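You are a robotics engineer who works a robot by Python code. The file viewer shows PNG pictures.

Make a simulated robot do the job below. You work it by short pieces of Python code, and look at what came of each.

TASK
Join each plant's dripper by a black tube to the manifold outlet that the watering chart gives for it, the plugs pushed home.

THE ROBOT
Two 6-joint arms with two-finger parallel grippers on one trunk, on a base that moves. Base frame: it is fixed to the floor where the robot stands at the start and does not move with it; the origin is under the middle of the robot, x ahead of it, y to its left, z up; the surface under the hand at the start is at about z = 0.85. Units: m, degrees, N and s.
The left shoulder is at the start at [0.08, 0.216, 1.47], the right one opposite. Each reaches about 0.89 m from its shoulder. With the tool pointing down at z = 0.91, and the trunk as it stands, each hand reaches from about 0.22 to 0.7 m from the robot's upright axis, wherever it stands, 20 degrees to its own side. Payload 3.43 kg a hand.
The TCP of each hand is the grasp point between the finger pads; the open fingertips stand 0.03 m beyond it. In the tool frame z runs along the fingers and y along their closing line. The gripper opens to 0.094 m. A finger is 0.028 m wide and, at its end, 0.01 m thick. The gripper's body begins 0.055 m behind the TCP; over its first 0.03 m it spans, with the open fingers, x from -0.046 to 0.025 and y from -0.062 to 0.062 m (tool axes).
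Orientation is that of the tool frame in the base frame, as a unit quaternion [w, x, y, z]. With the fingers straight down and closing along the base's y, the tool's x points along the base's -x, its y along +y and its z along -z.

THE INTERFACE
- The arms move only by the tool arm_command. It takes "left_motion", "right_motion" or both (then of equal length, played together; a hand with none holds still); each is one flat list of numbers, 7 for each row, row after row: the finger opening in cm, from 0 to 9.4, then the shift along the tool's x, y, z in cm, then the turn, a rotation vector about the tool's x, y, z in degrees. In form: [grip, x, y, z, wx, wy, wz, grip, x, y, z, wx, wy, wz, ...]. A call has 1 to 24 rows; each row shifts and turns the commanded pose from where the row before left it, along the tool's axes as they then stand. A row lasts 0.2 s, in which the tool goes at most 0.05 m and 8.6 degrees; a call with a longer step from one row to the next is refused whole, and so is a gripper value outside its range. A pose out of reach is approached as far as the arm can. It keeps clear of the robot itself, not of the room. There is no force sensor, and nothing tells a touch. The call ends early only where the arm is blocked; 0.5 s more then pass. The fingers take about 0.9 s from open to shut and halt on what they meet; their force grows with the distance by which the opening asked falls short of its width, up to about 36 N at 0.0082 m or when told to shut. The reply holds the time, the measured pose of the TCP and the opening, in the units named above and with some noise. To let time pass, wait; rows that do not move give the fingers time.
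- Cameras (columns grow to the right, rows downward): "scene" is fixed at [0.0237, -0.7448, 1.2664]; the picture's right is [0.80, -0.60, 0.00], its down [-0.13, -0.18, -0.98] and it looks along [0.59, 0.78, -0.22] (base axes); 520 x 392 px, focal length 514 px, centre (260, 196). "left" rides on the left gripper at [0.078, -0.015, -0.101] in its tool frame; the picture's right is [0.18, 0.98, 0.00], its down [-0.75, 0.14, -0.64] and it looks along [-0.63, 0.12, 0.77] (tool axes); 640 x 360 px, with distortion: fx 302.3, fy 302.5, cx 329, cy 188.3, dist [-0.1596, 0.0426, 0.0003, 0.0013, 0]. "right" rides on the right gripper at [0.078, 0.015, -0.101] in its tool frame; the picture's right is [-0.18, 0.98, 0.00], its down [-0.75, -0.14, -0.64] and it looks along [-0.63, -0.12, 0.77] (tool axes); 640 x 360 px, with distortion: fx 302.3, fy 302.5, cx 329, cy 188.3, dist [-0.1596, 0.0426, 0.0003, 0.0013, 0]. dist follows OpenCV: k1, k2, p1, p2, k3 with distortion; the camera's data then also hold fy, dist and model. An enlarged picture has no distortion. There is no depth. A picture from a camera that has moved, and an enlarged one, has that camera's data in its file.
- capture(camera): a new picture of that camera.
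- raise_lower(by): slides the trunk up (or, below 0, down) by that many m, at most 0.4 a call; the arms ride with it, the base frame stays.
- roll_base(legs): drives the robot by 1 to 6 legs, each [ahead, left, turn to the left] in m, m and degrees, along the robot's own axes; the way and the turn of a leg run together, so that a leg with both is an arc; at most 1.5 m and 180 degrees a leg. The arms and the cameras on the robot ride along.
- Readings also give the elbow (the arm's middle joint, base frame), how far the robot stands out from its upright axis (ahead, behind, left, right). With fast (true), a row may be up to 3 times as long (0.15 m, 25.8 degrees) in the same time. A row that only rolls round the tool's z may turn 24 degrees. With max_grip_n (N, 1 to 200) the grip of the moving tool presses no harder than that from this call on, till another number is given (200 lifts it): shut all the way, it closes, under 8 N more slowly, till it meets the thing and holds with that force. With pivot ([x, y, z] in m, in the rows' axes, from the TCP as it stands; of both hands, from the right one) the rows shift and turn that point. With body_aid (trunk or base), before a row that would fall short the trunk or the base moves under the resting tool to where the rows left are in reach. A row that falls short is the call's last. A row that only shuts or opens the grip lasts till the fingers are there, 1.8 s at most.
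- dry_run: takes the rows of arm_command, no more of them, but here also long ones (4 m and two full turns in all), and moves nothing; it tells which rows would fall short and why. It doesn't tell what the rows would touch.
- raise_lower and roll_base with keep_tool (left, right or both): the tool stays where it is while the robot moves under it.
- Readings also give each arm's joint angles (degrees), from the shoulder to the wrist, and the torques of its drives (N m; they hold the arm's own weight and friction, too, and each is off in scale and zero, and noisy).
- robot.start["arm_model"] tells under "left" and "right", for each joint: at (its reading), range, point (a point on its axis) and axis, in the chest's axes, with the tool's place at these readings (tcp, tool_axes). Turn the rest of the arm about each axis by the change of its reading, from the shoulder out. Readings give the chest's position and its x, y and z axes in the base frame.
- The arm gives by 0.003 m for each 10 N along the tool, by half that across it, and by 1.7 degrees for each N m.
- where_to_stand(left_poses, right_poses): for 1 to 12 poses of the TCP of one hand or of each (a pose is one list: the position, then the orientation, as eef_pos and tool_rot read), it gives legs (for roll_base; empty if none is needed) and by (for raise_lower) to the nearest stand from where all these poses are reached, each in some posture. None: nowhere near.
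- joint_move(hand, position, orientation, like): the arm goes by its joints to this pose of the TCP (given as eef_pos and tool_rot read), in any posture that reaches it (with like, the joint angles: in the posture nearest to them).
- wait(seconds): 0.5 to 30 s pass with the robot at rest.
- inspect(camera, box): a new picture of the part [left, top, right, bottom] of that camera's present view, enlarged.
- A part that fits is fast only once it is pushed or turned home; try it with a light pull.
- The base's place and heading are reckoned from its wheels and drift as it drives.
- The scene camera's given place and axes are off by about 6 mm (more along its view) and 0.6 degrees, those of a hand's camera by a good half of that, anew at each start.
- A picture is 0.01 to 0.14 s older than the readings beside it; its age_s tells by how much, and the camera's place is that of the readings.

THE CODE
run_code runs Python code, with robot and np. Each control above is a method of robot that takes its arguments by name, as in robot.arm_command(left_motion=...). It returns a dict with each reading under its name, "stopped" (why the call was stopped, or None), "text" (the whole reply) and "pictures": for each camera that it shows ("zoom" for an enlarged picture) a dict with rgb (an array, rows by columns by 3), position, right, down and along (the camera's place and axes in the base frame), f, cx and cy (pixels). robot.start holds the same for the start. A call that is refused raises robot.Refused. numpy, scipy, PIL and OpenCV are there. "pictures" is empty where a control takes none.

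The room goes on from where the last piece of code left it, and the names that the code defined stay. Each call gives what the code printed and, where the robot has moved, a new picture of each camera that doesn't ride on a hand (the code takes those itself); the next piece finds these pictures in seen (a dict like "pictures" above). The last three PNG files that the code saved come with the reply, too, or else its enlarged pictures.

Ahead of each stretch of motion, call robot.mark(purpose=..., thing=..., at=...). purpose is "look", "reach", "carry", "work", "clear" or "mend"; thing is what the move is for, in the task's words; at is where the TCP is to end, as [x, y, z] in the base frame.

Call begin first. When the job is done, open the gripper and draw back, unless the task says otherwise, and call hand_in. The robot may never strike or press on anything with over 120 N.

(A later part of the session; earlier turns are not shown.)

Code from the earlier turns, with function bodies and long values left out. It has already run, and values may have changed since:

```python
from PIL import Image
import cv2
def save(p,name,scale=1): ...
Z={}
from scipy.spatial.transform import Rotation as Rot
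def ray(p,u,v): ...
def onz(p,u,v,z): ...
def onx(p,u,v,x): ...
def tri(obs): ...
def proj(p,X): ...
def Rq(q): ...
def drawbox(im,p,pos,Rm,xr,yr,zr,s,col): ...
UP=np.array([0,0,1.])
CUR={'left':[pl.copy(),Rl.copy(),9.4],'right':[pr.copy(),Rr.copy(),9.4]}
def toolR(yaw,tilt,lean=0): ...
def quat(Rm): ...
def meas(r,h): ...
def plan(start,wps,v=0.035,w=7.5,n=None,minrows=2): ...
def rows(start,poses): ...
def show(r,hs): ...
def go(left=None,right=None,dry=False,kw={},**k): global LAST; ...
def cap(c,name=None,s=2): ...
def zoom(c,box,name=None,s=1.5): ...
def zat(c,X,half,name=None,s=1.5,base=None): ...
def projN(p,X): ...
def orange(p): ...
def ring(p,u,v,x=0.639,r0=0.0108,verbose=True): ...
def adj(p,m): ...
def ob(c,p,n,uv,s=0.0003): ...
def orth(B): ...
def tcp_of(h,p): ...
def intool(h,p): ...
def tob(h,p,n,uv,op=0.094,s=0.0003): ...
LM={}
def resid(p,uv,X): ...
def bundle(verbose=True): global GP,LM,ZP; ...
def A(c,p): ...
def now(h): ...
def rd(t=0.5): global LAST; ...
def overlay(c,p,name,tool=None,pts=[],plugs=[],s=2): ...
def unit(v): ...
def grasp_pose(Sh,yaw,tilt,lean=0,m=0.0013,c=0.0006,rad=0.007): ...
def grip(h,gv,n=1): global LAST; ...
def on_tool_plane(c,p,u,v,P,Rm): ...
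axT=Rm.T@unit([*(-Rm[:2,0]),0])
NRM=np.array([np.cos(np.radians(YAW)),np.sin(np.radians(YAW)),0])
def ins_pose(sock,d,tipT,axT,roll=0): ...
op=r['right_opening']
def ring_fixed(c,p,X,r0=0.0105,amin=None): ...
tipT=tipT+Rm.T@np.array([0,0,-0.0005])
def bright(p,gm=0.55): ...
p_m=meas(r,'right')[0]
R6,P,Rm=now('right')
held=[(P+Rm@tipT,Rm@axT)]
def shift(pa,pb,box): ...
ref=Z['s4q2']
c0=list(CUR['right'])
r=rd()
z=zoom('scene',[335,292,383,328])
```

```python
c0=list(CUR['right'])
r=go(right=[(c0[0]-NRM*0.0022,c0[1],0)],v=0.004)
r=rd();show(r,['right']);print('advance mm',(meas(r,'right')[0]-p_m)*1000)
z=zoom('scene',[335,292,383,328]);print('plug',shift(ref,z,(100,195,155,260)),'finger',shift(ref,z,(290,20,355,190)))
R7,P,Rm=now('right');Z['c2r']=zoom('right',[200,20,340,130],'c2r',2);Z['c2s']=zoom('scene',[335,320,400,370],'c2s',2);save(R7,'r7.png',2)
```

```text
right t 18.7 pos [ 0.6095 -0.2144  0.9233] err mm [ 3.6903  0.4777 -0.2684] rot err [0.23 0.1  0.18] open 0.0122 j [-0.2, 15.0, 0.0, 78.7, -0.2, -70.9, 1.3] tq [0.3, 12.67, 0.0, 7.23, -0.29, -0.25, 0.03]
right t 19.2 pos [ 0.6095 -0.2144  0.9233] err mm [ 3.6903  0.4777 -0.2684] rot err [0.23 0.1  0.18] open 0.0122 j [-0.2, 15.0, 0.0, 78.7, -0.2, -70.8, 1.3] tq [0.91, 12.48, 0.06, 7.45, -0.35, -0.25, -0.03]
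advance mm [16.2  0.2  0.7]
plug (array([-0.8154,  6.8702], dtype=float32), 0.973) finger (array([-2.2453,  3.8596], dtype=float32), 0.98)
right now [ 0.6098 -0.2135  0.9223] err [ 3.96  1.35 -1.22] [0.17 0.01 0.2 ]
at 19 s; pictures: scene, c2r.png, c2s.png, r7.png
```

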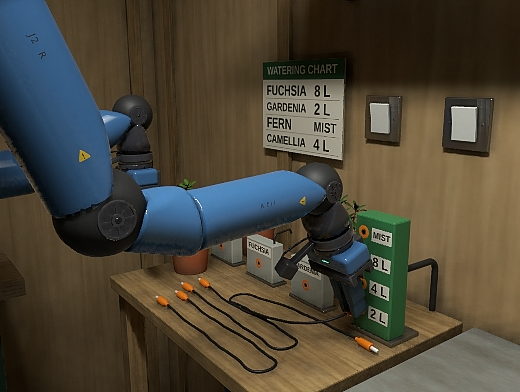

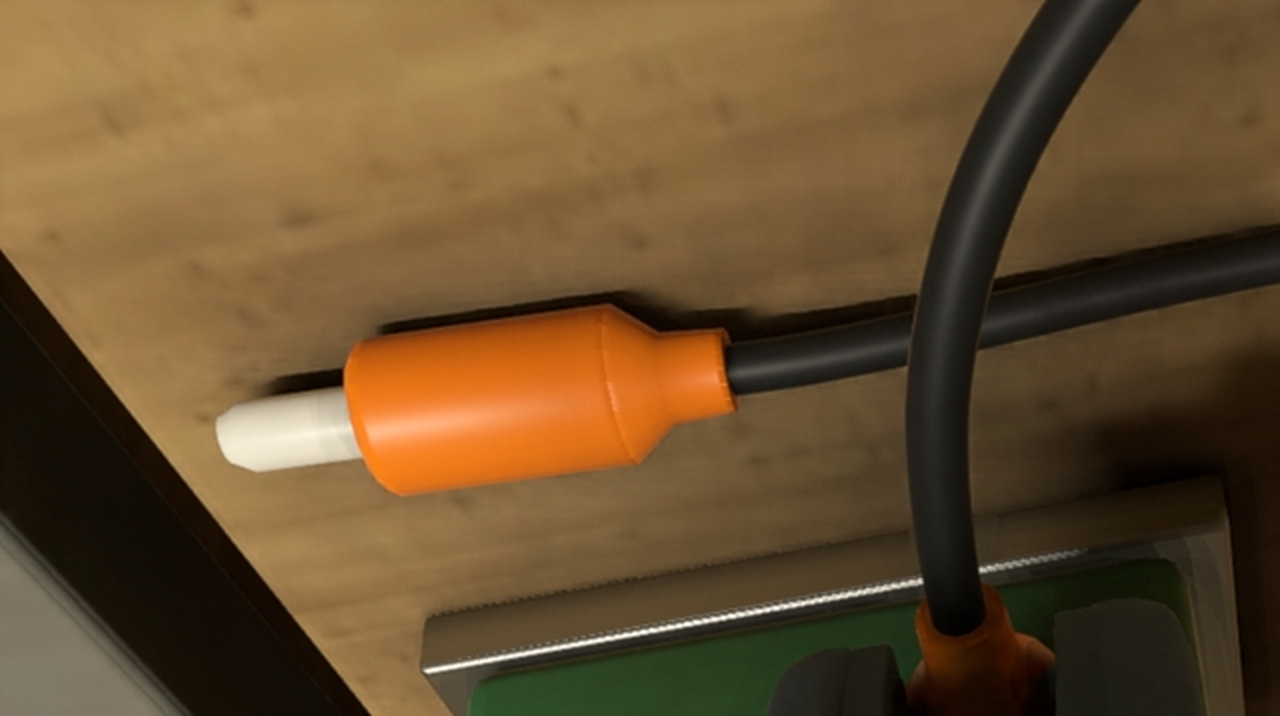

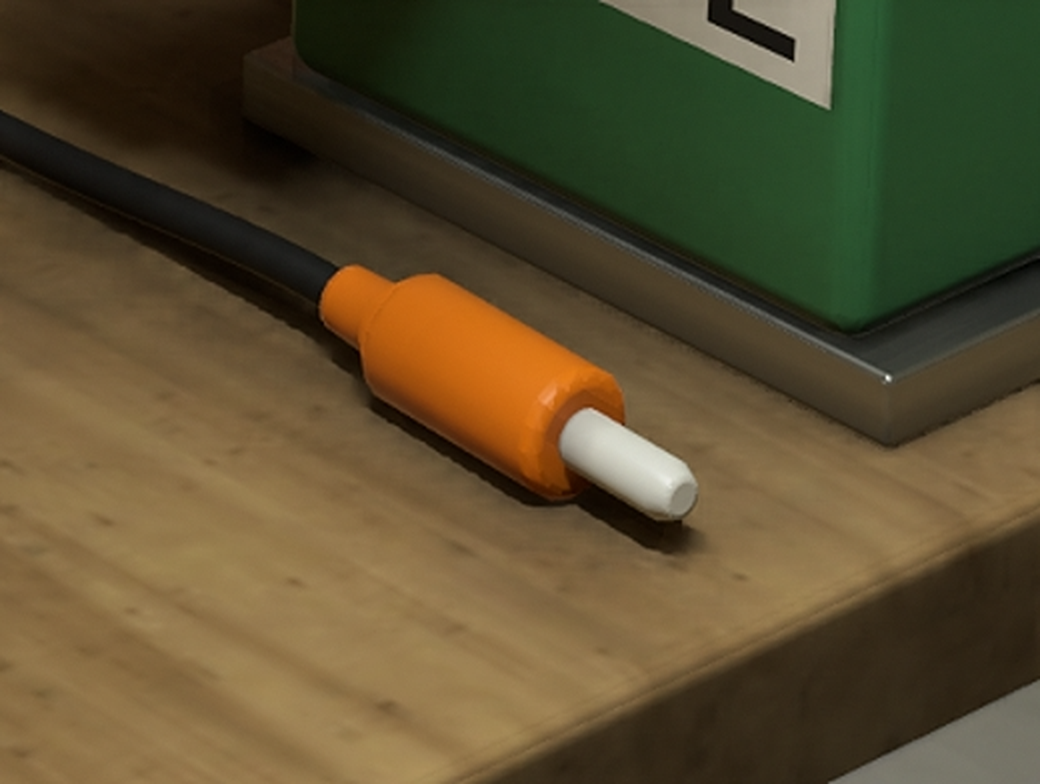

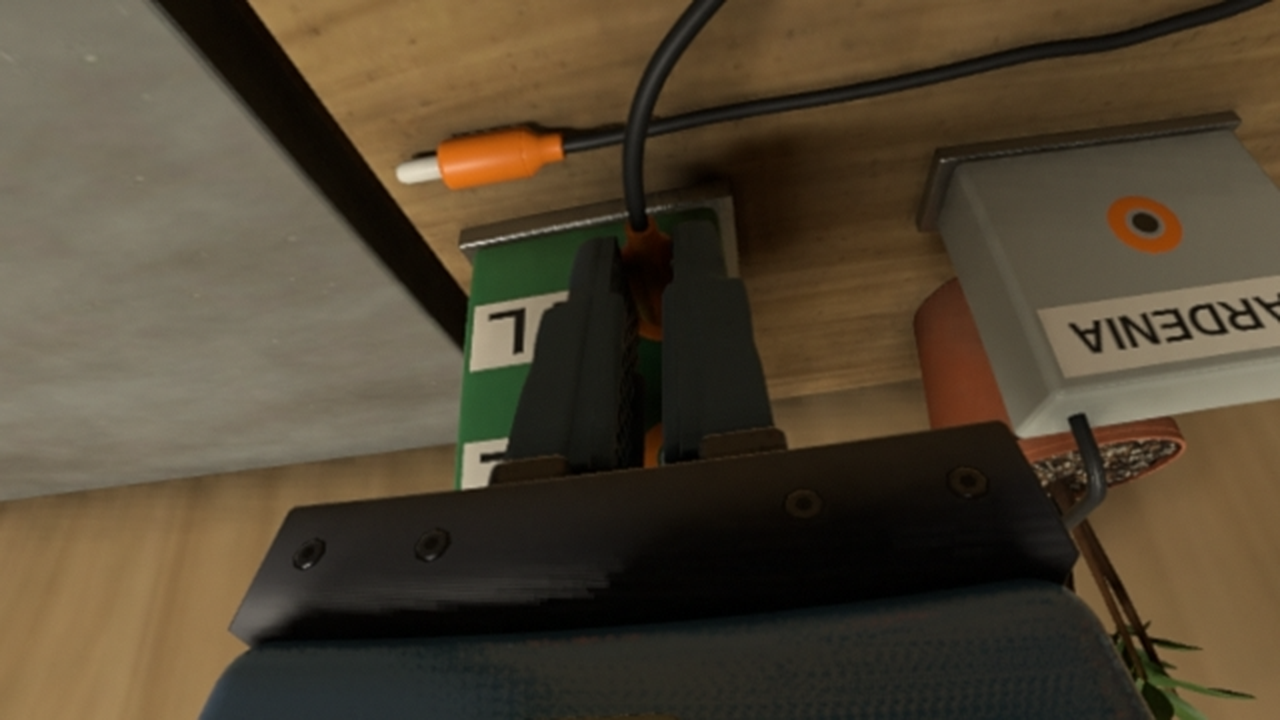

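```python
q=A('right',R7)
print([onz(q,u/2,v/2,0.8525)[:2] for u,v in [(680,122),(800,98),(900,82),(1000,60),(1120,40),(1250,5)]])
q=A('right',Z['c2r']);print('C2',onz(q,218/2,437/2,.8565),onz(q,728/2,370/2,.8565))
q=A('right',R7)
def on_tool(c,p,u,v,axis,val):
    q=A(c,intool(c,p));o,d=ray(q,u,v);return o+d*(val-o[axis])/d[axis]
print('rail',[on_tool('right',R7,u/2,v/2,0,GP[3]) for u,v in [(1003,422),(1079,553),(292,508),(230,628)]])
L1=cap('left','l1');Z['sw']=zoom('scene',[140,240,400,390],'sw',2.4)
```

```text
[array([ 0.6095, -0.2012]), array([ 0.609, -0.168]), array([ 0.6091, -0.1406]), array([ 0.6067, -0.1134]), array([ 0.6057, -0.0803]), array([ 0.602 , -0.0491])]
C2 [ 0.6011 -0.282   0.8565] [ 0.6058 -0.2336  0.8565]
rail [array([ 0.0236,  0.0471, -0.0562]), array([ 0.0236,  0.0473, -0.0745]), array([ 0.0236, -0.0467, -0.056 ]), array([ 0.0236, -0.0468, -0.0744])]
at 19 s; pictures: l1.png, sw.png
```

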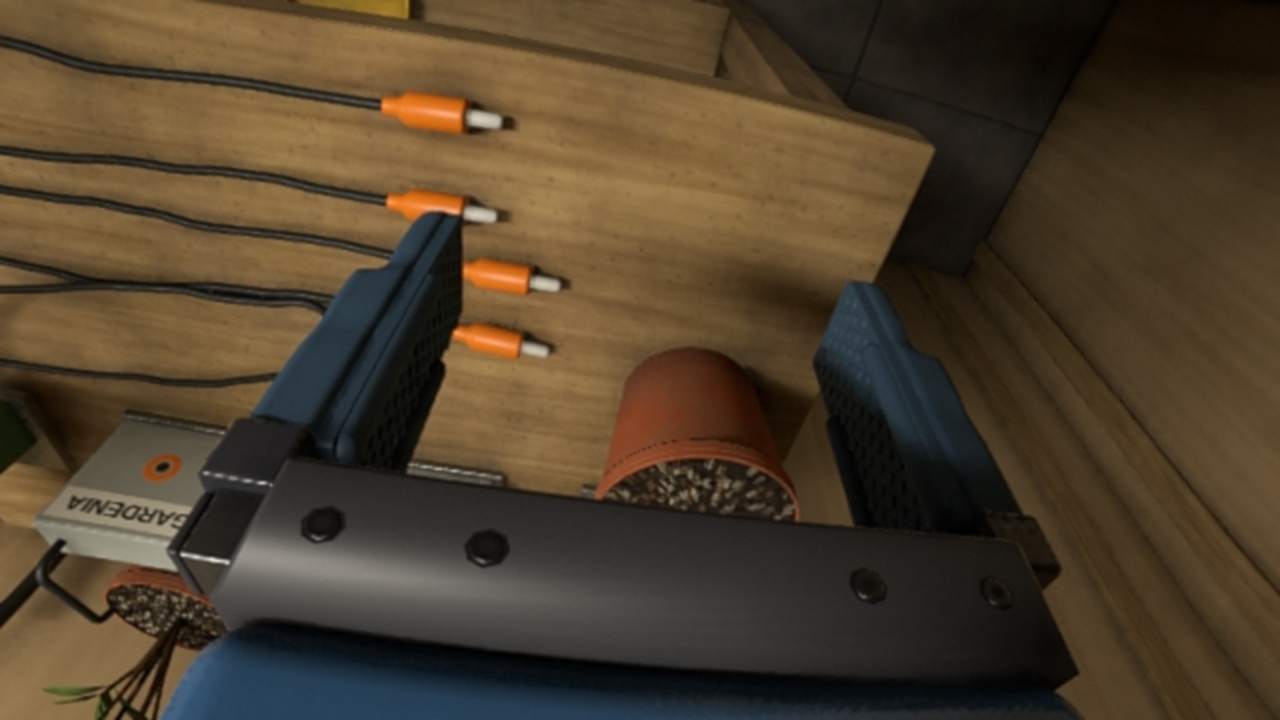

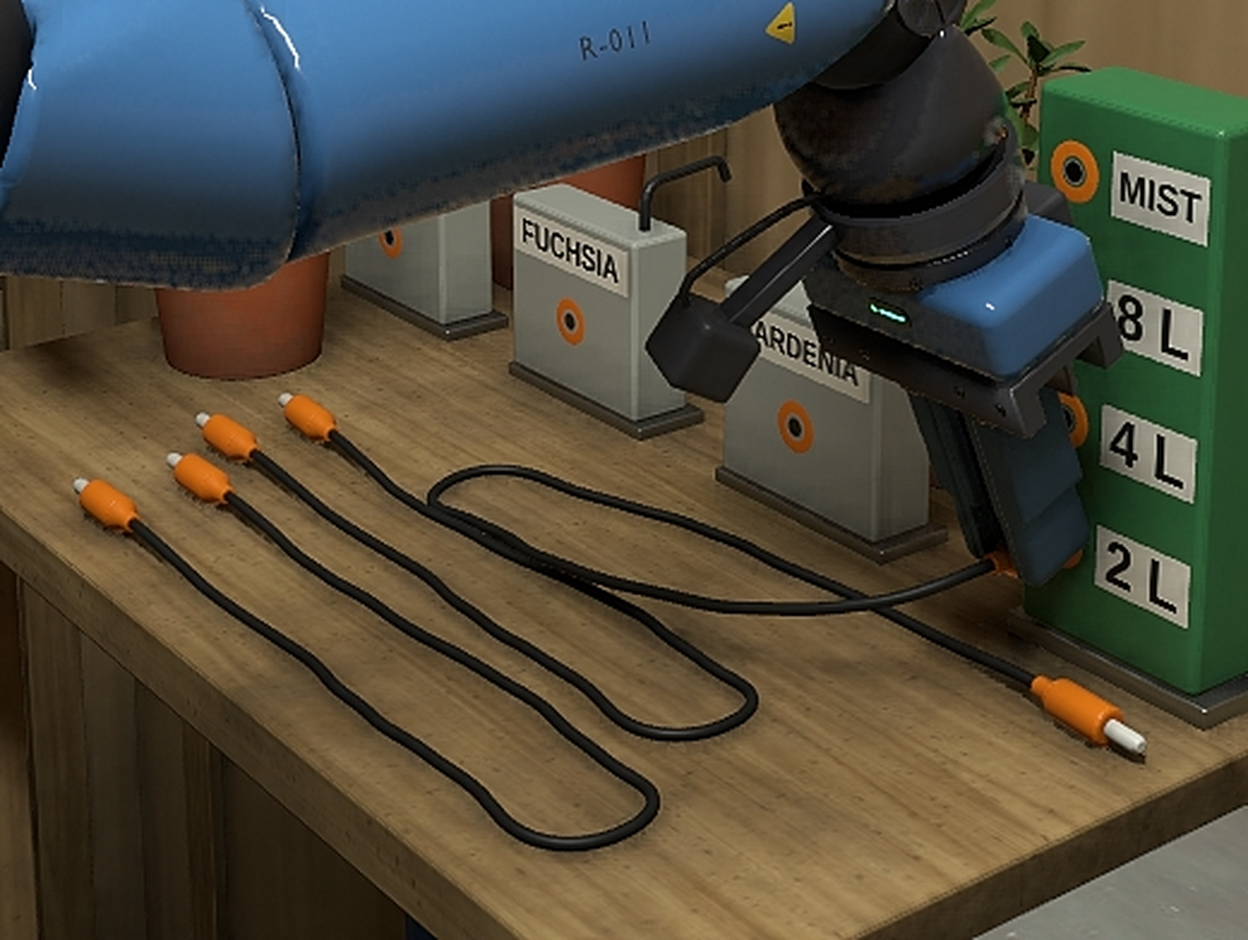

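```python
import time,copy
NS=40;NP=2
def upath(p1,p2,ya,sg):
    # p1 near rear point, p2 far rear point, ya apex, sg: plugs point to sg*y
    (x1,y1,xa1),(x2,y2,xa2)=p1,p2;rr=(xa2-xa1)/2;yc=ya+sg*rr
    t=np.linspace(0,np.pi,30)
    P=np.r_[[[x1,y1]],np.c_[xa1+rr-rr*np.cos(t),yc-sg*rr*np.sin(t)],[[x2,y2]]]
    s=np.r_[0,np.cumsum(np.linalg.norm(np.diff(P,axis=0),axis=1))];u=np.linspace(0,s[-1],NS+1)
    P=np.c_[np.interp(u,s,P[:,0]),np.interp(u,s,P[:,1]),np.full(NS+1,.8523)]
    P[[0,-1],2]=.857;P[[1,-2],2]=.856;P[[2,-3],2]=.854
    d=np.array([0,sg*.017,0])
    return np.r_[[P[0]+2*d,P[0]+d],P,[P[-1]+d,P[-1]+2*d]]
def cr(a,b): return np.stack([a[...,1]*b[...,2]-a[...,2]*b[...,1],a[...,2]*b[...,0]-a[...,0]*b[...,2],a[...,0]*b[...,1]-a[...,1]*b[...,0]],-1)
BOX=np.array([[.395,-.29,.5,.81,.2975,.85],[.636,-.278,.85,.68,-.198,1.05],[.64,-.12,.85,.67,-.03,.935],[.644,.03,.85,.674,.12,.935],[.647,.18,.85,.677,.27,.935],[.2,-.9,.5,.8,-.32,.80]])
class Sim:
    def __init__(s,EI=4.5e-5,mu=0.6,mp=0.006):
        s.x=np.array([upath((.426,.07,.418),(.468,.07,.468),-.212,1),upath((.498,.1,.484),(.54,.1,.533),-.183,1),upath((.554,-.144,.555),(.596,-.144,.603),.137,-1)])
        e=np.diff(s.x,axis=1);s.l=np.linalg.norm(e,axis=2);t=e/s.l[...,None]
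        b=cr(UP*np.ones_like(t),t);b/=np.linalg.norm(b,axis=2)[...,None];s.Q=np.stack([t,b,cr(t,b)],-1)
        s.R0=s.Q[:,:-1].swapaxes(-1,-2)@s.Q[:,1:]
        s.v=np.zeros_like(s.x);s.w=np.zeros_like(e);n=s.x.shape[1]
        s.m=np.full((3,n),.02*.015);s.m[:,:3]=s.m[:,-3:]=mp/3;s.rad=np.full((3,n),.0023);s.rad[:,:3]=s.rad[:,-3:]=.007
        s.kb=np.full((3,n-2),EI/.015);s.kb[:,[0,-1]]*=15;s.kb[:,[1,-2]]*=2
        s.mu=mu;s.ft=np.zeros_like(s.x);s.fix={};s.pot=np.array([.56,.222]);s.Fmax={}
    def copy(s): return copy.deepcopy(s)
    def pose(s,k,e):
        a,b=(s.x[k,0],s.x[k,2]) if e==0 else (s.x[k,-1],s.x[k,-3])
        d=unit(a-b);return a.copy(),np.degrees(np.arctan2(d[1],d[0]))
    def move(s,paths,T=2.,rest=.5):
        """paths: {(tube,end):[(shoulder,yaw),...]}"""
        dt=5e-4;n=int(T/dt);I={}
        for (k,e),w in paths.items():
            a,y=s.pose(k,e);W=np.array([[*a,y]]+[[*p,yy] for p,yy in w]);u=np.r_[0,np.cumsum(np.linalg.norm(np.diff(W*[1,1,1,.001],axis=0),axis=1))]
            q=(1-np.cos(np.linspace(0,np.pi,n)))/2*u[-1];I[k,e]=(np.array([np.interp(q,u,W[:,j]) for j in range(4)]).T,s.Q[k,0 if e==0 else -1].copy(),y)
        J=6e-8;K=350;rs=np.maximum(s.rad[:,1:],s.rad[:,:-1]).ravel();ne=s.l.shape[1];idx=np.arange(3*ne);nid=idx+idx//ne
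        for it in range(n+int(rest/dt)):
            if it<n:
                for (k,e),(W,Q0,y0) in I.items():
                    a=np.radians(W[it,3]);b=a-np.radians(y0);c_,s_=np.cos(b),np.sin(b)
                    s.fix[k,e]=(W[it,:3]-np.outer([0,.017,.034],[np.cos(a),np.sin(a),0]),np.array([[c_,-s_,0],[s_,c_,0],[0,0,1]])@Q0)
            for (k,e),(X,Q) in s.fix.items():
                if e==0: s.x[k,:3]=X;s.Q[k,:2]=Q;s.v[k,:3]=0;s.w[k,:2]=0
                else: s.x[k,-3:]=X[::-1];s.Q[k,-2:]=Q;s.v[k,-3:]=0;s.w[k,-2:]=0
            ed=s.x[:,1:]-s.x[:,:-1];t=s.Q[...,0]*s.l[...,None];f=K*(ed-t)+0.03*(s.v[:,1:]-s.v[:,:-1]-cr(s.w,t))
            F=np.zeros_like(s.x);F[:,:-1]+=f;F[:,1:]-=f;F[...,2]-=9.81*s.m;Tq=cr(t,f)
            D=s.Q[:,1:]@(s.Q[:,:-1]@s.R0).swapaxes(-1,-2)
            mo=s.kb[...,None]*.5*np.stack([D[...,2,1]-D[...,1,2],D[...,0,2]-D[...,2,0],D[...,1,0]-D[...,0,1]],-1)+1e-5*(s.w[:,1:]-s.w[:,:-1])
            Tq[:,:-1]+=mo;Tq[:,1:]-=mo
            d=s.x[:,:,None]-np.clip(s.x[:,:,None],BOX[:,:3],BOX[:,3:]);dn=np.sqrt((d*d).sum(-1))+1e-9
            N=(np.maximum(s.rad[...,None]-dn,0)/dn)[...,None]*d;N=N.sum(2)*60
            if s.pot is not None:
                d=s.x[...,:2]-s.pot;dn=np.sqrt((d*d).sum(-1));N[...,:2]+=(60*np.maximum(.034+s.rad-dn,0)/dn*(s.x[...,2]<.93))[...,None]*d
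            Nn=np.sqrt((N*N).sum(-1))+1e-12;nh=N/Nn[...,None]
            s.ft-=30*dt*s.v;s.ft-=nh*(s.ft*nh).sum(-1)[...,None];s.ft*=np.minimum(1,s.mu*Nn/(np.sqrt((s.ft**2).sum(-1))+1e-12))[...,None]
            F+=N+s.ft-nh*((s.v*nh).sum(-1)*.08*(Nn>1e-9))[...,None]
            Xf=s.x.reshape(-1,3)
            if it%20==0:
                mid=(Xf[nid]+Xf[nid+1])/2;dd=np.linalg.norm(mid[:,None]-mid,axis=2);pi,pj=np.nonzero((dd<.022+rs[:,None]+rs)&(nid[None]-nid[:,None]>4))
            if len(pi):
                a,b=nid[pi],nid[pj];u=Xf[a+1]-Xf[a];v=Xf[b+1]-Xf[b];w=Xf[a]-Xf[b]
                uu,vv,uv,uw,vw=(u*u).sum(1),(v*v).sum(1),(u*v).sum(1),(u*w).sum(1),(v*w).sum(1)
                sa=np.clip((uv*vw-vv*uw)/(uu*vv-uv*uv+1e-14),0,1);sb=np.clip((uv*sa+vw)/vv,0,1);sa=np.clip((uv*sb-uw)/uu,0,1)
                d=w+u*sa[:,None]-v*sb[:,None];dn=np.sqrt((d*d).sum(1))+1e-9;pen=rs[pi]+rs[pj]-dn;k=pen>0
                if k.any():
                    V=s.v.reshape(-1,3);a,b,sa,sb=a[k],b[k],sa[k,None],sb[k,None];vr=V[a]*(1-sa)+V[a+1]*sa-V[b]*(1-sb)-V[b+1]*sb
                    fn=80*pen[k,None];ff=fn*d[k]/dn[k,None]-vr*np.minimum(.08,s.mu*fn/(np.linalg.norm(vr,axis=1)[:,None]+1e-9));Ff=F.reshape(-1,3)
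                    np.add.at(Ff,np.r_[a,a+1,b,b+1],np.r_[ff*(1-sa),ff*sa,-ff*(1-sb),-ff*sb])
            s.v=(s.v+dt*F/s.m[...,None])*(1-4*dt);s.w=(s.w+dt*Tq/J)*(1-20*dt);s.x+=dt*s.v
            Qt=s.Q.swapaxes(-1,-2);Qt=Qt+dt*cr(s.w[:,:,None],Qt)
            if it%4==0: Qt=1.5*Qt-.5*Qt@Qt.swapaxes(-1,-2)@Qt
            s.Q=Qt.swapaxes(-1,-2).copy()
        return s
def draw(sims,name,cols=3):
    ims=[]
    for ti,s in sims:
        im=np.full((400,480,3),255,np.uint8);f=lambda x,y:(int((.36-y)*650),int((.72-x)*650)+40)
        for b in BOX[:5]: cv2.rectangle(im,f(b[0],b[1]),f(min(b[3],.72),b[4]),(150,150,150),1)
        if s.pot is not None: cv2.circle(im,f(*s.pot),24,(200,120,80),1)
        sg=sorted([((s.x[k,i,2]+s.x[k,i+1,2]),k,i) for k in range(3) for i in range(s.l.shape[1])])
        for z,k,i in sg:
            c=np.array([(200,0,0),(0,140,0),(0,0,220)][k]);h=np.clip((z/2-.855)/.1,0,.7);c=tuple(int(v) for v in c*(1-h)+255*h) if z/2>.845 else (0,0,0)
            cv2.line(im,f(*s.x[k,i,:2]),f(*s.x[k,i+1,:2]),c,8 if i<2 or i>=s.l.shape[1]-2 else 3)
        cv2.putText(im,ti,(5,20),0,.55,(0,0,0),1);ims.append(im)
    while len(ims)%cols: ims.append(np.full((400,480,3),255,np.uint8))
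    Image.fromarray(np.vstack([np.hstack(ims[i:i+cols]) for i in range(0,len(ims),cols)])).save(name+'.png')
t0=time.time();out=[]
for EI,mp in [(4.5e-5,.006),(1.2e-4,.004),(3e-4,.004)]:
    s=Sim(EI=EI,mp=mp).move({(2,0):[((.554,-.178,.879),-90),((.58,-.21,.90),-40),((.61,-.215,.894),0),((.636,-.215,.894),0)]},T=2,rest=.3)
    print(EI,s.pose(2,1),'z along C1',s.x[2,2:16:2,2],time.time()-t0);out.append((str(EI),s))
draw(out,'sim')
q=A('scene',Z['sw'])
print('seen loop',[onz(q,u/2.4,v/2.4,.8523)[:2] for u,v in [(430,497),(490,468),(600,500),(560,563)]])
print('seen arch',[tri([(q,*a),(A('left',L1),*b)]) for a,b in [((640/2.4,592/2.4),(5,145))]])
```

```text
4.5e-05 (array([ 0.596 , -0.1781,  0.8567]), np.float64(-89.61860290226058)) z along C1 [0.894  0.8844 0.8725 0.8632 0.8567 0.8531 0.8522] 4.623060464859009
0.00012 (array([ 0.5879, -0.1878,  0.8568]), np.float64(-109.74737351453697)) z along C1 [0.894  0.8863 0.8763 0.8679 0.861  0.8561 0.8533] 9.310765266418457
0.0003 (array([ 0.5953, -0.2426,  0.8568]), np.float64(-105.40680824709165)) z along C1 [0.894  0.8877 0.8794 0.872  0.8654 0.86   0.8562] 14.277937412261963
seen loop [array([0.5362, 0.0272]), array([0.572 , 0.0356]), array([ 0.5881, -0.0177]), array([ 0.5409, -0.0534])]
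seen arch [(array([ 0.5285, -0.1212,  0.8743]), array([0.0045, 0.0045]))]
at 19 s; pictures: sim.png
```

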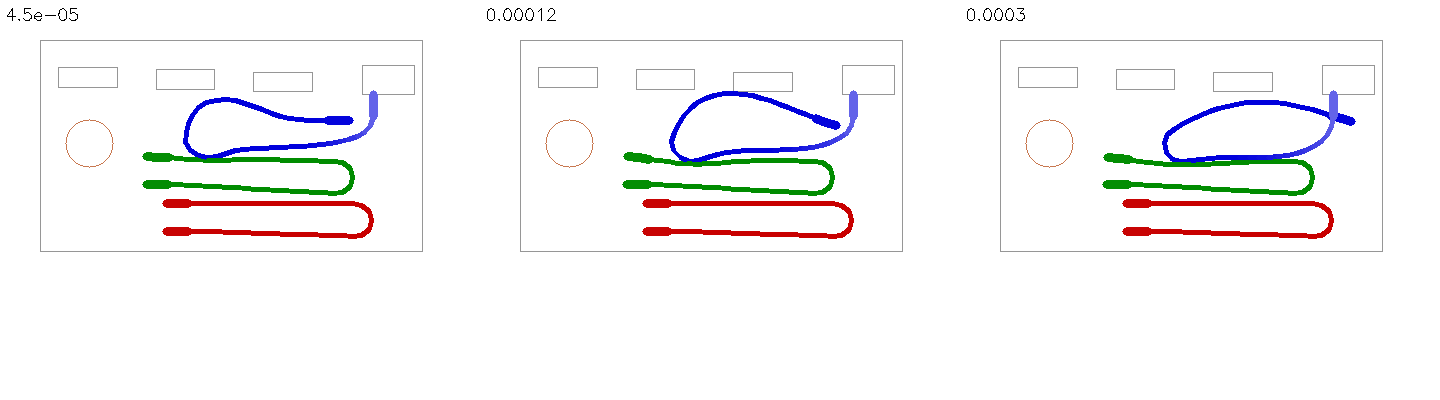

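```python
def mk(EI,mp,mu):
    s=Sim(EI=EI,mp=mp,mu=mu);s.kb[:,[0,-1]]=0.16;s.kb[:,[1,-2]]=min(0.12,2*EI/.015)
    return s.move({(2,0):[((.554,-.178,.879),-90),((.58,-.21,.90),-40),((.61,-.215,.894),0),((.636,-.215,.894),0)]},T=2,rest=.3)
out=[]
for a in [(5e-4,.004,.6),(9e-4,.004,.6),(4e-4,.002,.35)]:
    s=mk(*a);print(a,s.pose(2,1),'apex',s.x[2,s.x[2,:,1].argmax()],'z along C1',s.x[2,2:18:2,2]);out.append((str(a),s))
draw(out,'sim')
```

```text
(0.0005, 0.004, 0.6) (array([ 0.6097, -0.2709,  0.8568]), np.float64(-87.02841175367094)) apex [0.5522 0.0342 0.8522] z along C1 [0.894  0.8883 0.881  0.8744 0.8681 0.8627 0.8585 0.8554]
(0.0009, 0.004, 0.6) (array([ 0.6292, -0.2564,  0.8567]), np.float64(-54.58310235501826)) apex [ 0.442  -0.0112  0.8546] z along C1 [0.894  0.8891 0.8832 0.8777 0.8719 0.8664 0.8615 0.8575]
(0.0004, 0.002, 0.35) (array([ 0.6291, -0.2779,  0.8569]), np.float64(-67.59904305761204)) apex [0.5045 0.0135 0.8548] z along C1 [0.894  0.8882 0.8803 0.8728 0.8657 0.8598 0.8556 0.8532]
at 19 s; pictures: sim.png
```

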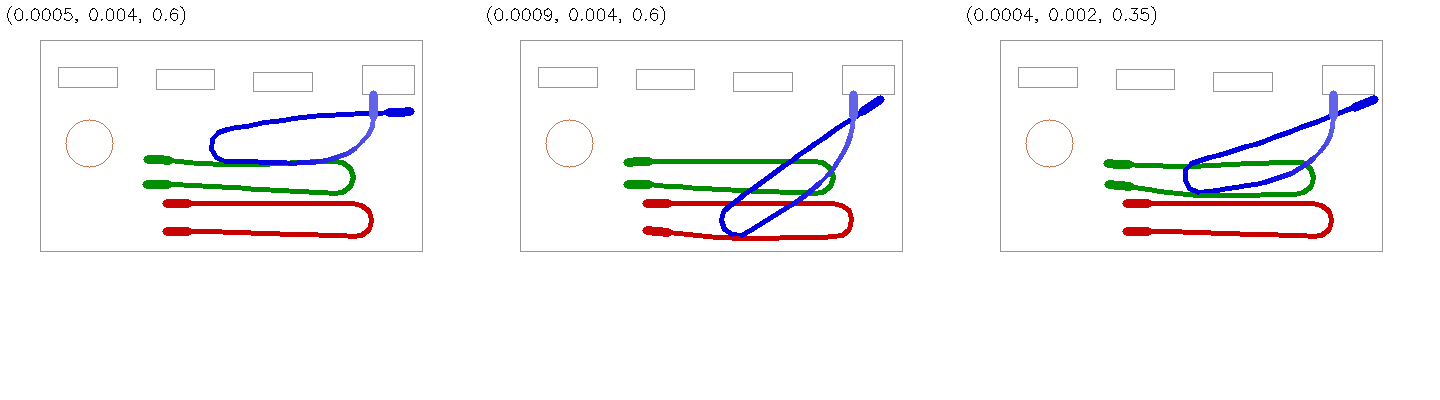

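```python
S0=out[0][1]
SK={'2L':(.636,-.215,.894),'4L':(.636,-.215,.938),'8L':(.636,-.215,.982),'G':(.64,-.076,.889),'F':(.644,.075,.889),'C':(.647,.225,.889)}
def to(s,k,e,n,via=[],lift=.03,T=2.5):
    a,y=s.pose(k,e);S_=np.array(SK[n])
    return s.move({(k,e):[(a+[0,0,lift],y)]+via+[(S_-[.035,0,0],0),(S_,0)]},T=T,rest=.4)
out=[]
s=S0.copy().move({(2,1):[((.607,-.2,.858),-90),((.595,-.165,.857),-90)]},T=1.2,rest=.1);del s.fix[2,1];s.move({},T=0,rest=.6);out.append(('drawn out',s.copy()));print(s.pose(2,1))
SC=to(s.copy(),2,1,'G');out.append(('C2->G',SC))
s=SC.copy();s.pot=None
a=to(s.copy(),1,1,'4L',lift=.1);out.append(('B2->4L',a.copy()));print(a.pose(1,0))
to(a,1,0,'C',lift=.05);out.append(('B1->C',a.copy()));print(a.pose(0,0),a.pose(0,1))
b=to(s.copy(),1,1,'C');out.append(('alt B2->C',b.copy()));print(b.pose(1,0))
to(b,1,0,'4L',lift=.1);out.append(('B1->4L',b.copy()));print(b.pose(0,0),b.pose(0,1))
draw(out,'sim')
```

```text
(array([ 0.629 , -0.2748,  0.8568]), np.float64(-76.0889064317047))
(array([0.4926, 0.0966, 0.8567]), np.float64(57.09857242822132))
(array([0.4417, 0.1104, 0.8569]), np.float64(68.16151067467894)) (array([0.4693, 0.0905, 0.8568]), np.float64(62.26445641875503))
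(array([0.5213, 0.2938, 0.8568]), np.float64(71.83723215193392))
(array([0.3962, 0.1096, 0.8568]), np.float64(97.34031252569038)) (array([0.4453, 0.109 , 0.8568]), np.float64(86.2384368398259))
at 19 s; pictures: sim.png
```

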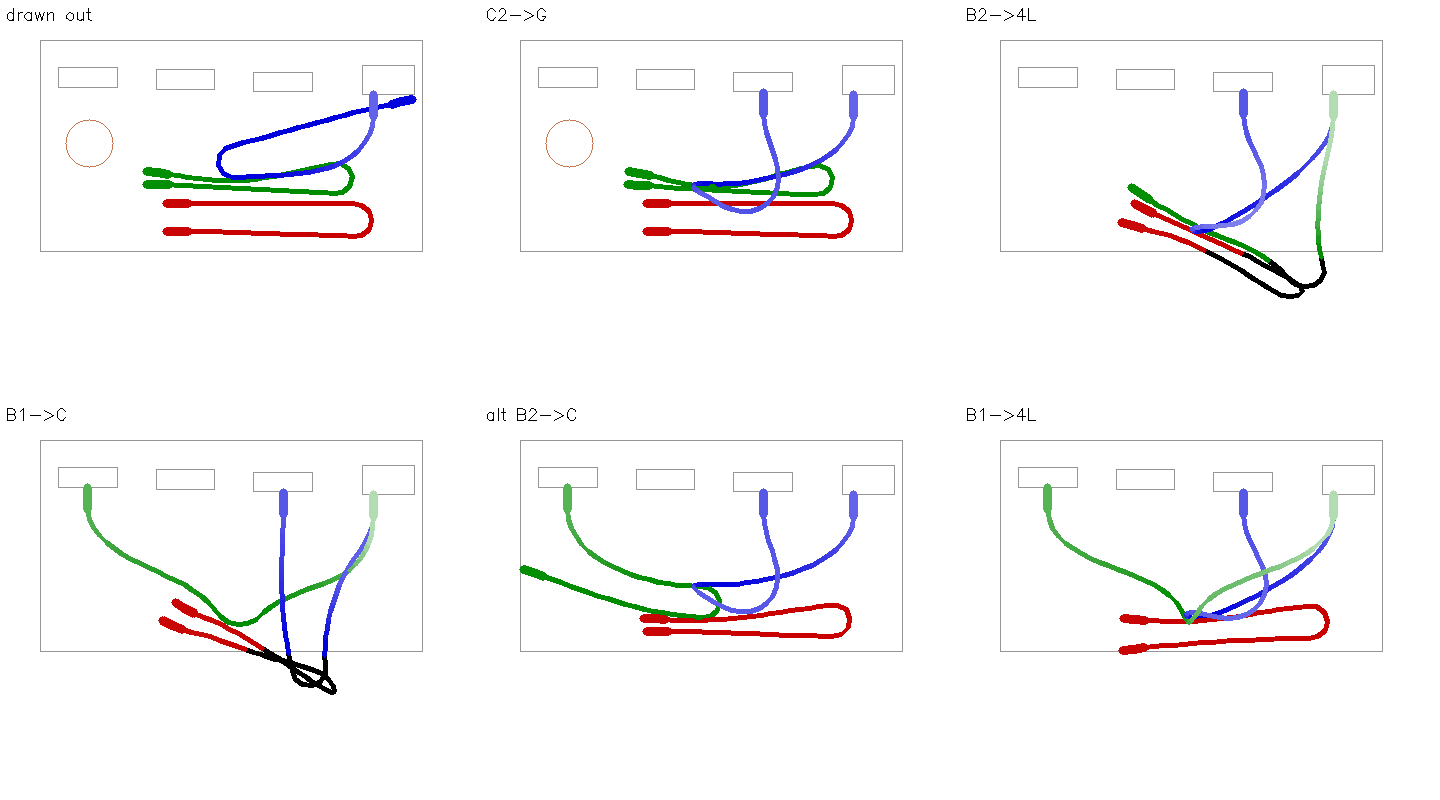

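```python
def c2g(s):
    s.move({(2,1):[((.607,-.2,.858),-90),((.595,-.165,.857),-90)]},T=1.2,rest=.1)
    return to(s,2,1,'G',lift=.025,T=2)
def rep(s): return ' '.join('%s(%.3f,%.3f,%.3f|%d)'%('ABC'[k]+str(e+1),*s.pose(k,e)[0],s.pose(k,e)[1]) for k in range(3) for e in(0,1) if (k,e) not in s.fix)
def seq(s,steps,out):
    s=s.copy()
    for stp in steps:
        if stp=='G': c2g(s)
        else:
            k,e,n='ABC'.index(stp[0]),int(stp[1])-1,stp[2:]
            if n=='C': s.pot=None
            to(s,k,e,n,lift=.11 if n[-1]=='L' else .04,T=2.5 if n[-1]=='L' else 1.6)
        print(stp,rep(s));out.append((stp,s.copy()))
    print();return s
out=[]
seq(S0,['G','B2F','A2C','A14L','B18L'],out)
seq(S0,['B2C','A2F','G','B14L','A18L'],out)
seq(S0,['A2C','B2F','G','A14L','B18L'],out)
draw(out,'sim',5)
```

```text
G A1(0.426,0.104,0.857|90) A2(0.468,0.104,0.857|90) B1(0.481,0.134,0.857|91) B2(0.506,0.133,0.857|77)
B2F A1(0.411,0.103,0.857|91) A2(0.430,0.104,0.857|85) B1(0.450,0.136,0.857|83)
A2C A1(0.378,0.134,0.499|161) B1(0.455,0.168,0.857|91)
A14L B1(0.472,0.159,0.857|96)
B18L 

B2C A1(0.426,0.104,0.857|90) A2(0.464,0.105,0.857|89) B1(0.503,0.277,0.857|79) C2(0.616,-0.272,0.857|-76)
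A2F A1(0.422,0.151,0.857|84) B1(0.503,0.278,0.857|79) C2(0.619,-0.271,0.857|-70)
G A1(0.421,0.155,0.857|73) B1(0.503,0.281,0.857|79)
B14L A1(0.421,0.155,0.857|74)
A18L 

A2C A1(0.387,0.148,0.383|-105) B1(0.498,0.134,0.857|90) B2(0.537,0.133,0.857|86) C2(0.610,-0.271,0.857|-87)
B2F A1(0.391,0.193,0.387|111) B1(0.502,0.142,0.857|82) C2(0.610,-0.271,0.857|-87)
G A1(0.391,0.193,0.387|112) B1(0.501,0.150,0.857|48)
A14L B1(0.499,0.167,0.857|87)
B18L
at 19 s; pictures: none, as the robot has not moved
```

View /workdir/runs/start0/sim.png

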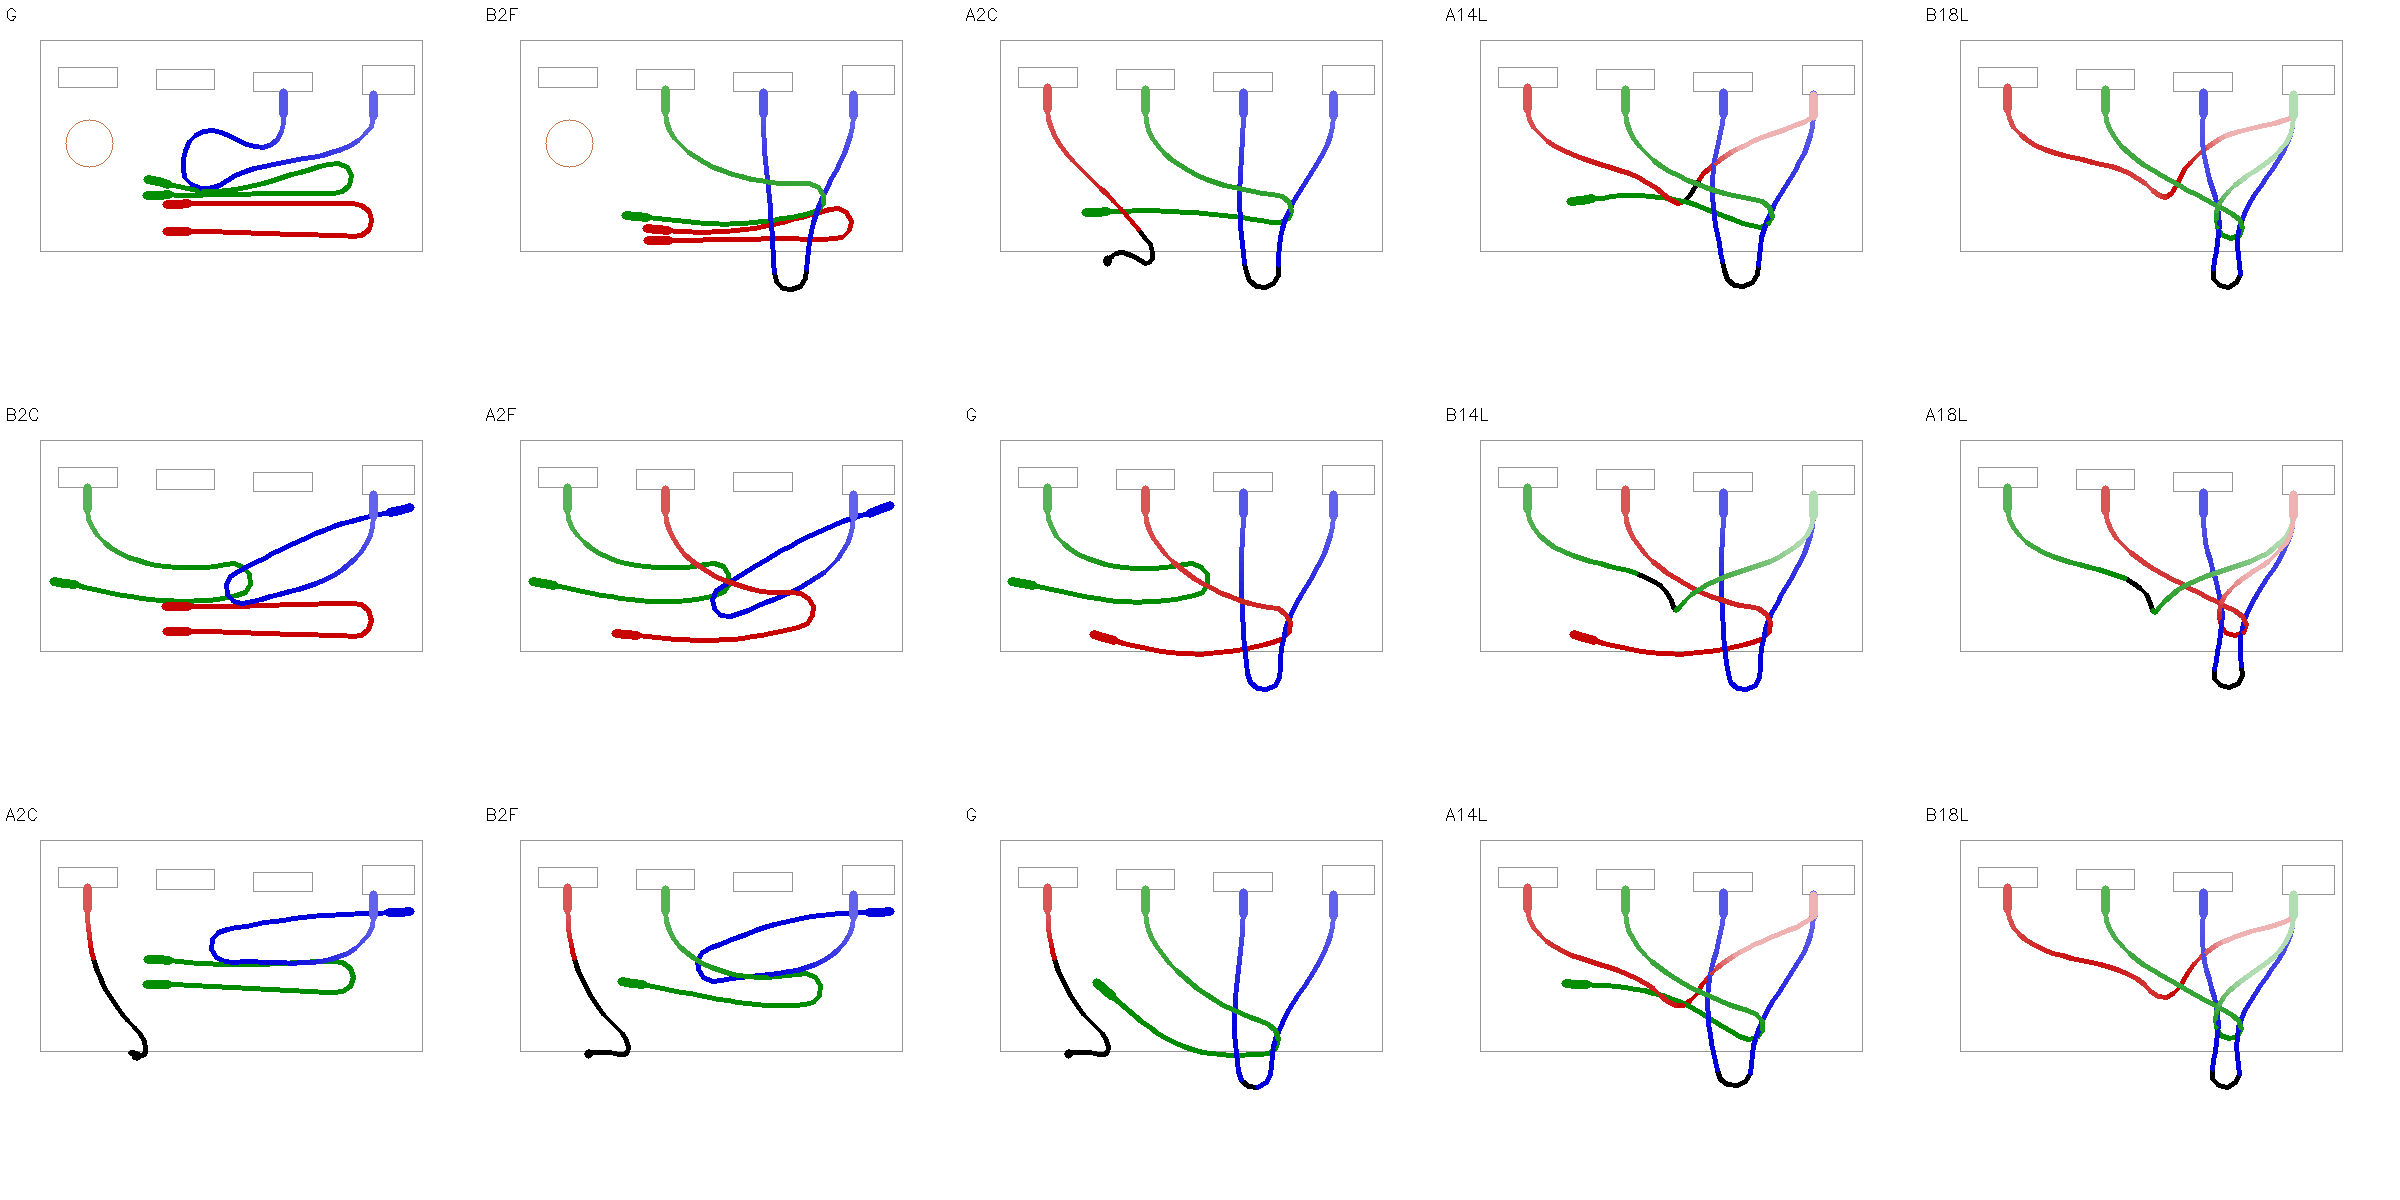

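```python
import inspect as _i
def drive(s,k,i,wps,T=2.,rest=.3):
    """hold segment i of tube k; wps: (position of node i, change of yaw, pitch)"""
    a=s.x[k,i].copy();Q0=s.Q[k,i].copy();W=np.array([[*a,0,0]]+[[*p,y,pt] for p,y,pt in wps]);u=np.r_[0,np.cumsum(np.linalg.norm(np.diff(W*[1,1,1,.001,.001],axis=0),axis=1))]
    n=int(T/5e-4);q=(1-np.cos(np.linspace(0,np.pi,n)))/2*u[-1];W=np.array([np.interp(q,u,W[:,j]) for j in range(5)]).T
    ax=unit(np.cross(UP,Q0[:,0]));Qs=(Rot.from_rotvec(np.outer(np.radians(W[:,3]),UP))*Rot.from_rotvec(np.outer(np.radians(W[:,4]),ax))).as_matrix()@Q0
    class Fx(dict):
        def items(self):
            j=min(self.it,n-1);self.it+=1
            s.x[k,i]=W[j,:3];s.x[k,i+1]=W[j,:3]+Qs[j][:,0]*s.l[k,i];s.Q[k,i]=Qs[j];s.v[k,i:i+2]=0;s.w[k,i]=0
            return dict.items(self)
    old=s.fix;s.fix=Fx(old);s.fix.it=0;s.move({},T=0,rest=T+rest);s.fix=old;return s
out=[]
s=S0.copy().move({(2,1):[((.58,-.275,.86),-90),((.57,-.275,.93),-70),((.57,-.2,.95),-30),((.6,-.076,.889),0),(SK['G'],0)]},T=3,rest=1.);out.append(('over',s));print(rep(s),s.x[2,:,2].max())
i=int(np.argmin(np.abs(S0.x[2,25:,1]+.155)))+25;print(i,S0.x[2,i])
for nm,w in [('low',[((.6,-.06,.865),0,0),((.52,-.09,.87),90,0),((.51,-.12,.853),90,0)]),('high',[((.6,-.06,.868),0,0),((.57,-.05,.93),20,0),((.52,-.1,.93),90,0),((.51,-.12,.853),90,0)])]:
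    s=drive(S0.copy(),2,i,w,T=3.5);out.append((nm,s.copy()));s.move({},T=0,rest=1);out.append((nm+' let go',s.copy()));print(rep(s))
    to(s,2,1,'G',T=1.2);out.append(('G',s));print(rep(s))
draw(out,'sim',4)
```

```text
A1(0.423,0.098,0.857|75) A2(0.468,0.104,0.857|89) B1(0.498,0.134,0.857|89) B2(0.537,0.133,0.857|86) 0.893997552405
36 [ 0.6043 -0.1491  0.8523]
A1(0.426,0.104,0.857|90) A2(0.464,0.104,0.857|91) B1(0.482,0.133,0.857|86) B2(0.496,0.136,0.857|86) C2(0.702,-0.214,0.857|-42)
A1(0.426,0.104,0.857|89) A2(0.461,0.104,0.857|85) B1(0.482,0.132,0.857|80) B2(0.497,0.137,0.857|83)
A1(0.426,0.104,0.857|90) A2(0.468,0.104,0.857|89) B1(0.492,0.133,0.857|83) B2(0.509,0.134,0.857|88) C2(0.694,-0.202,0.857|-38)
A1(0.415,0.097,0.857|78) A2(0.465,0.103,0.857|77) B1(0.491,0.132,0.857|78) B2(0.509,0.133,0.857|82)
at 19 s; pictures: sim.png
```

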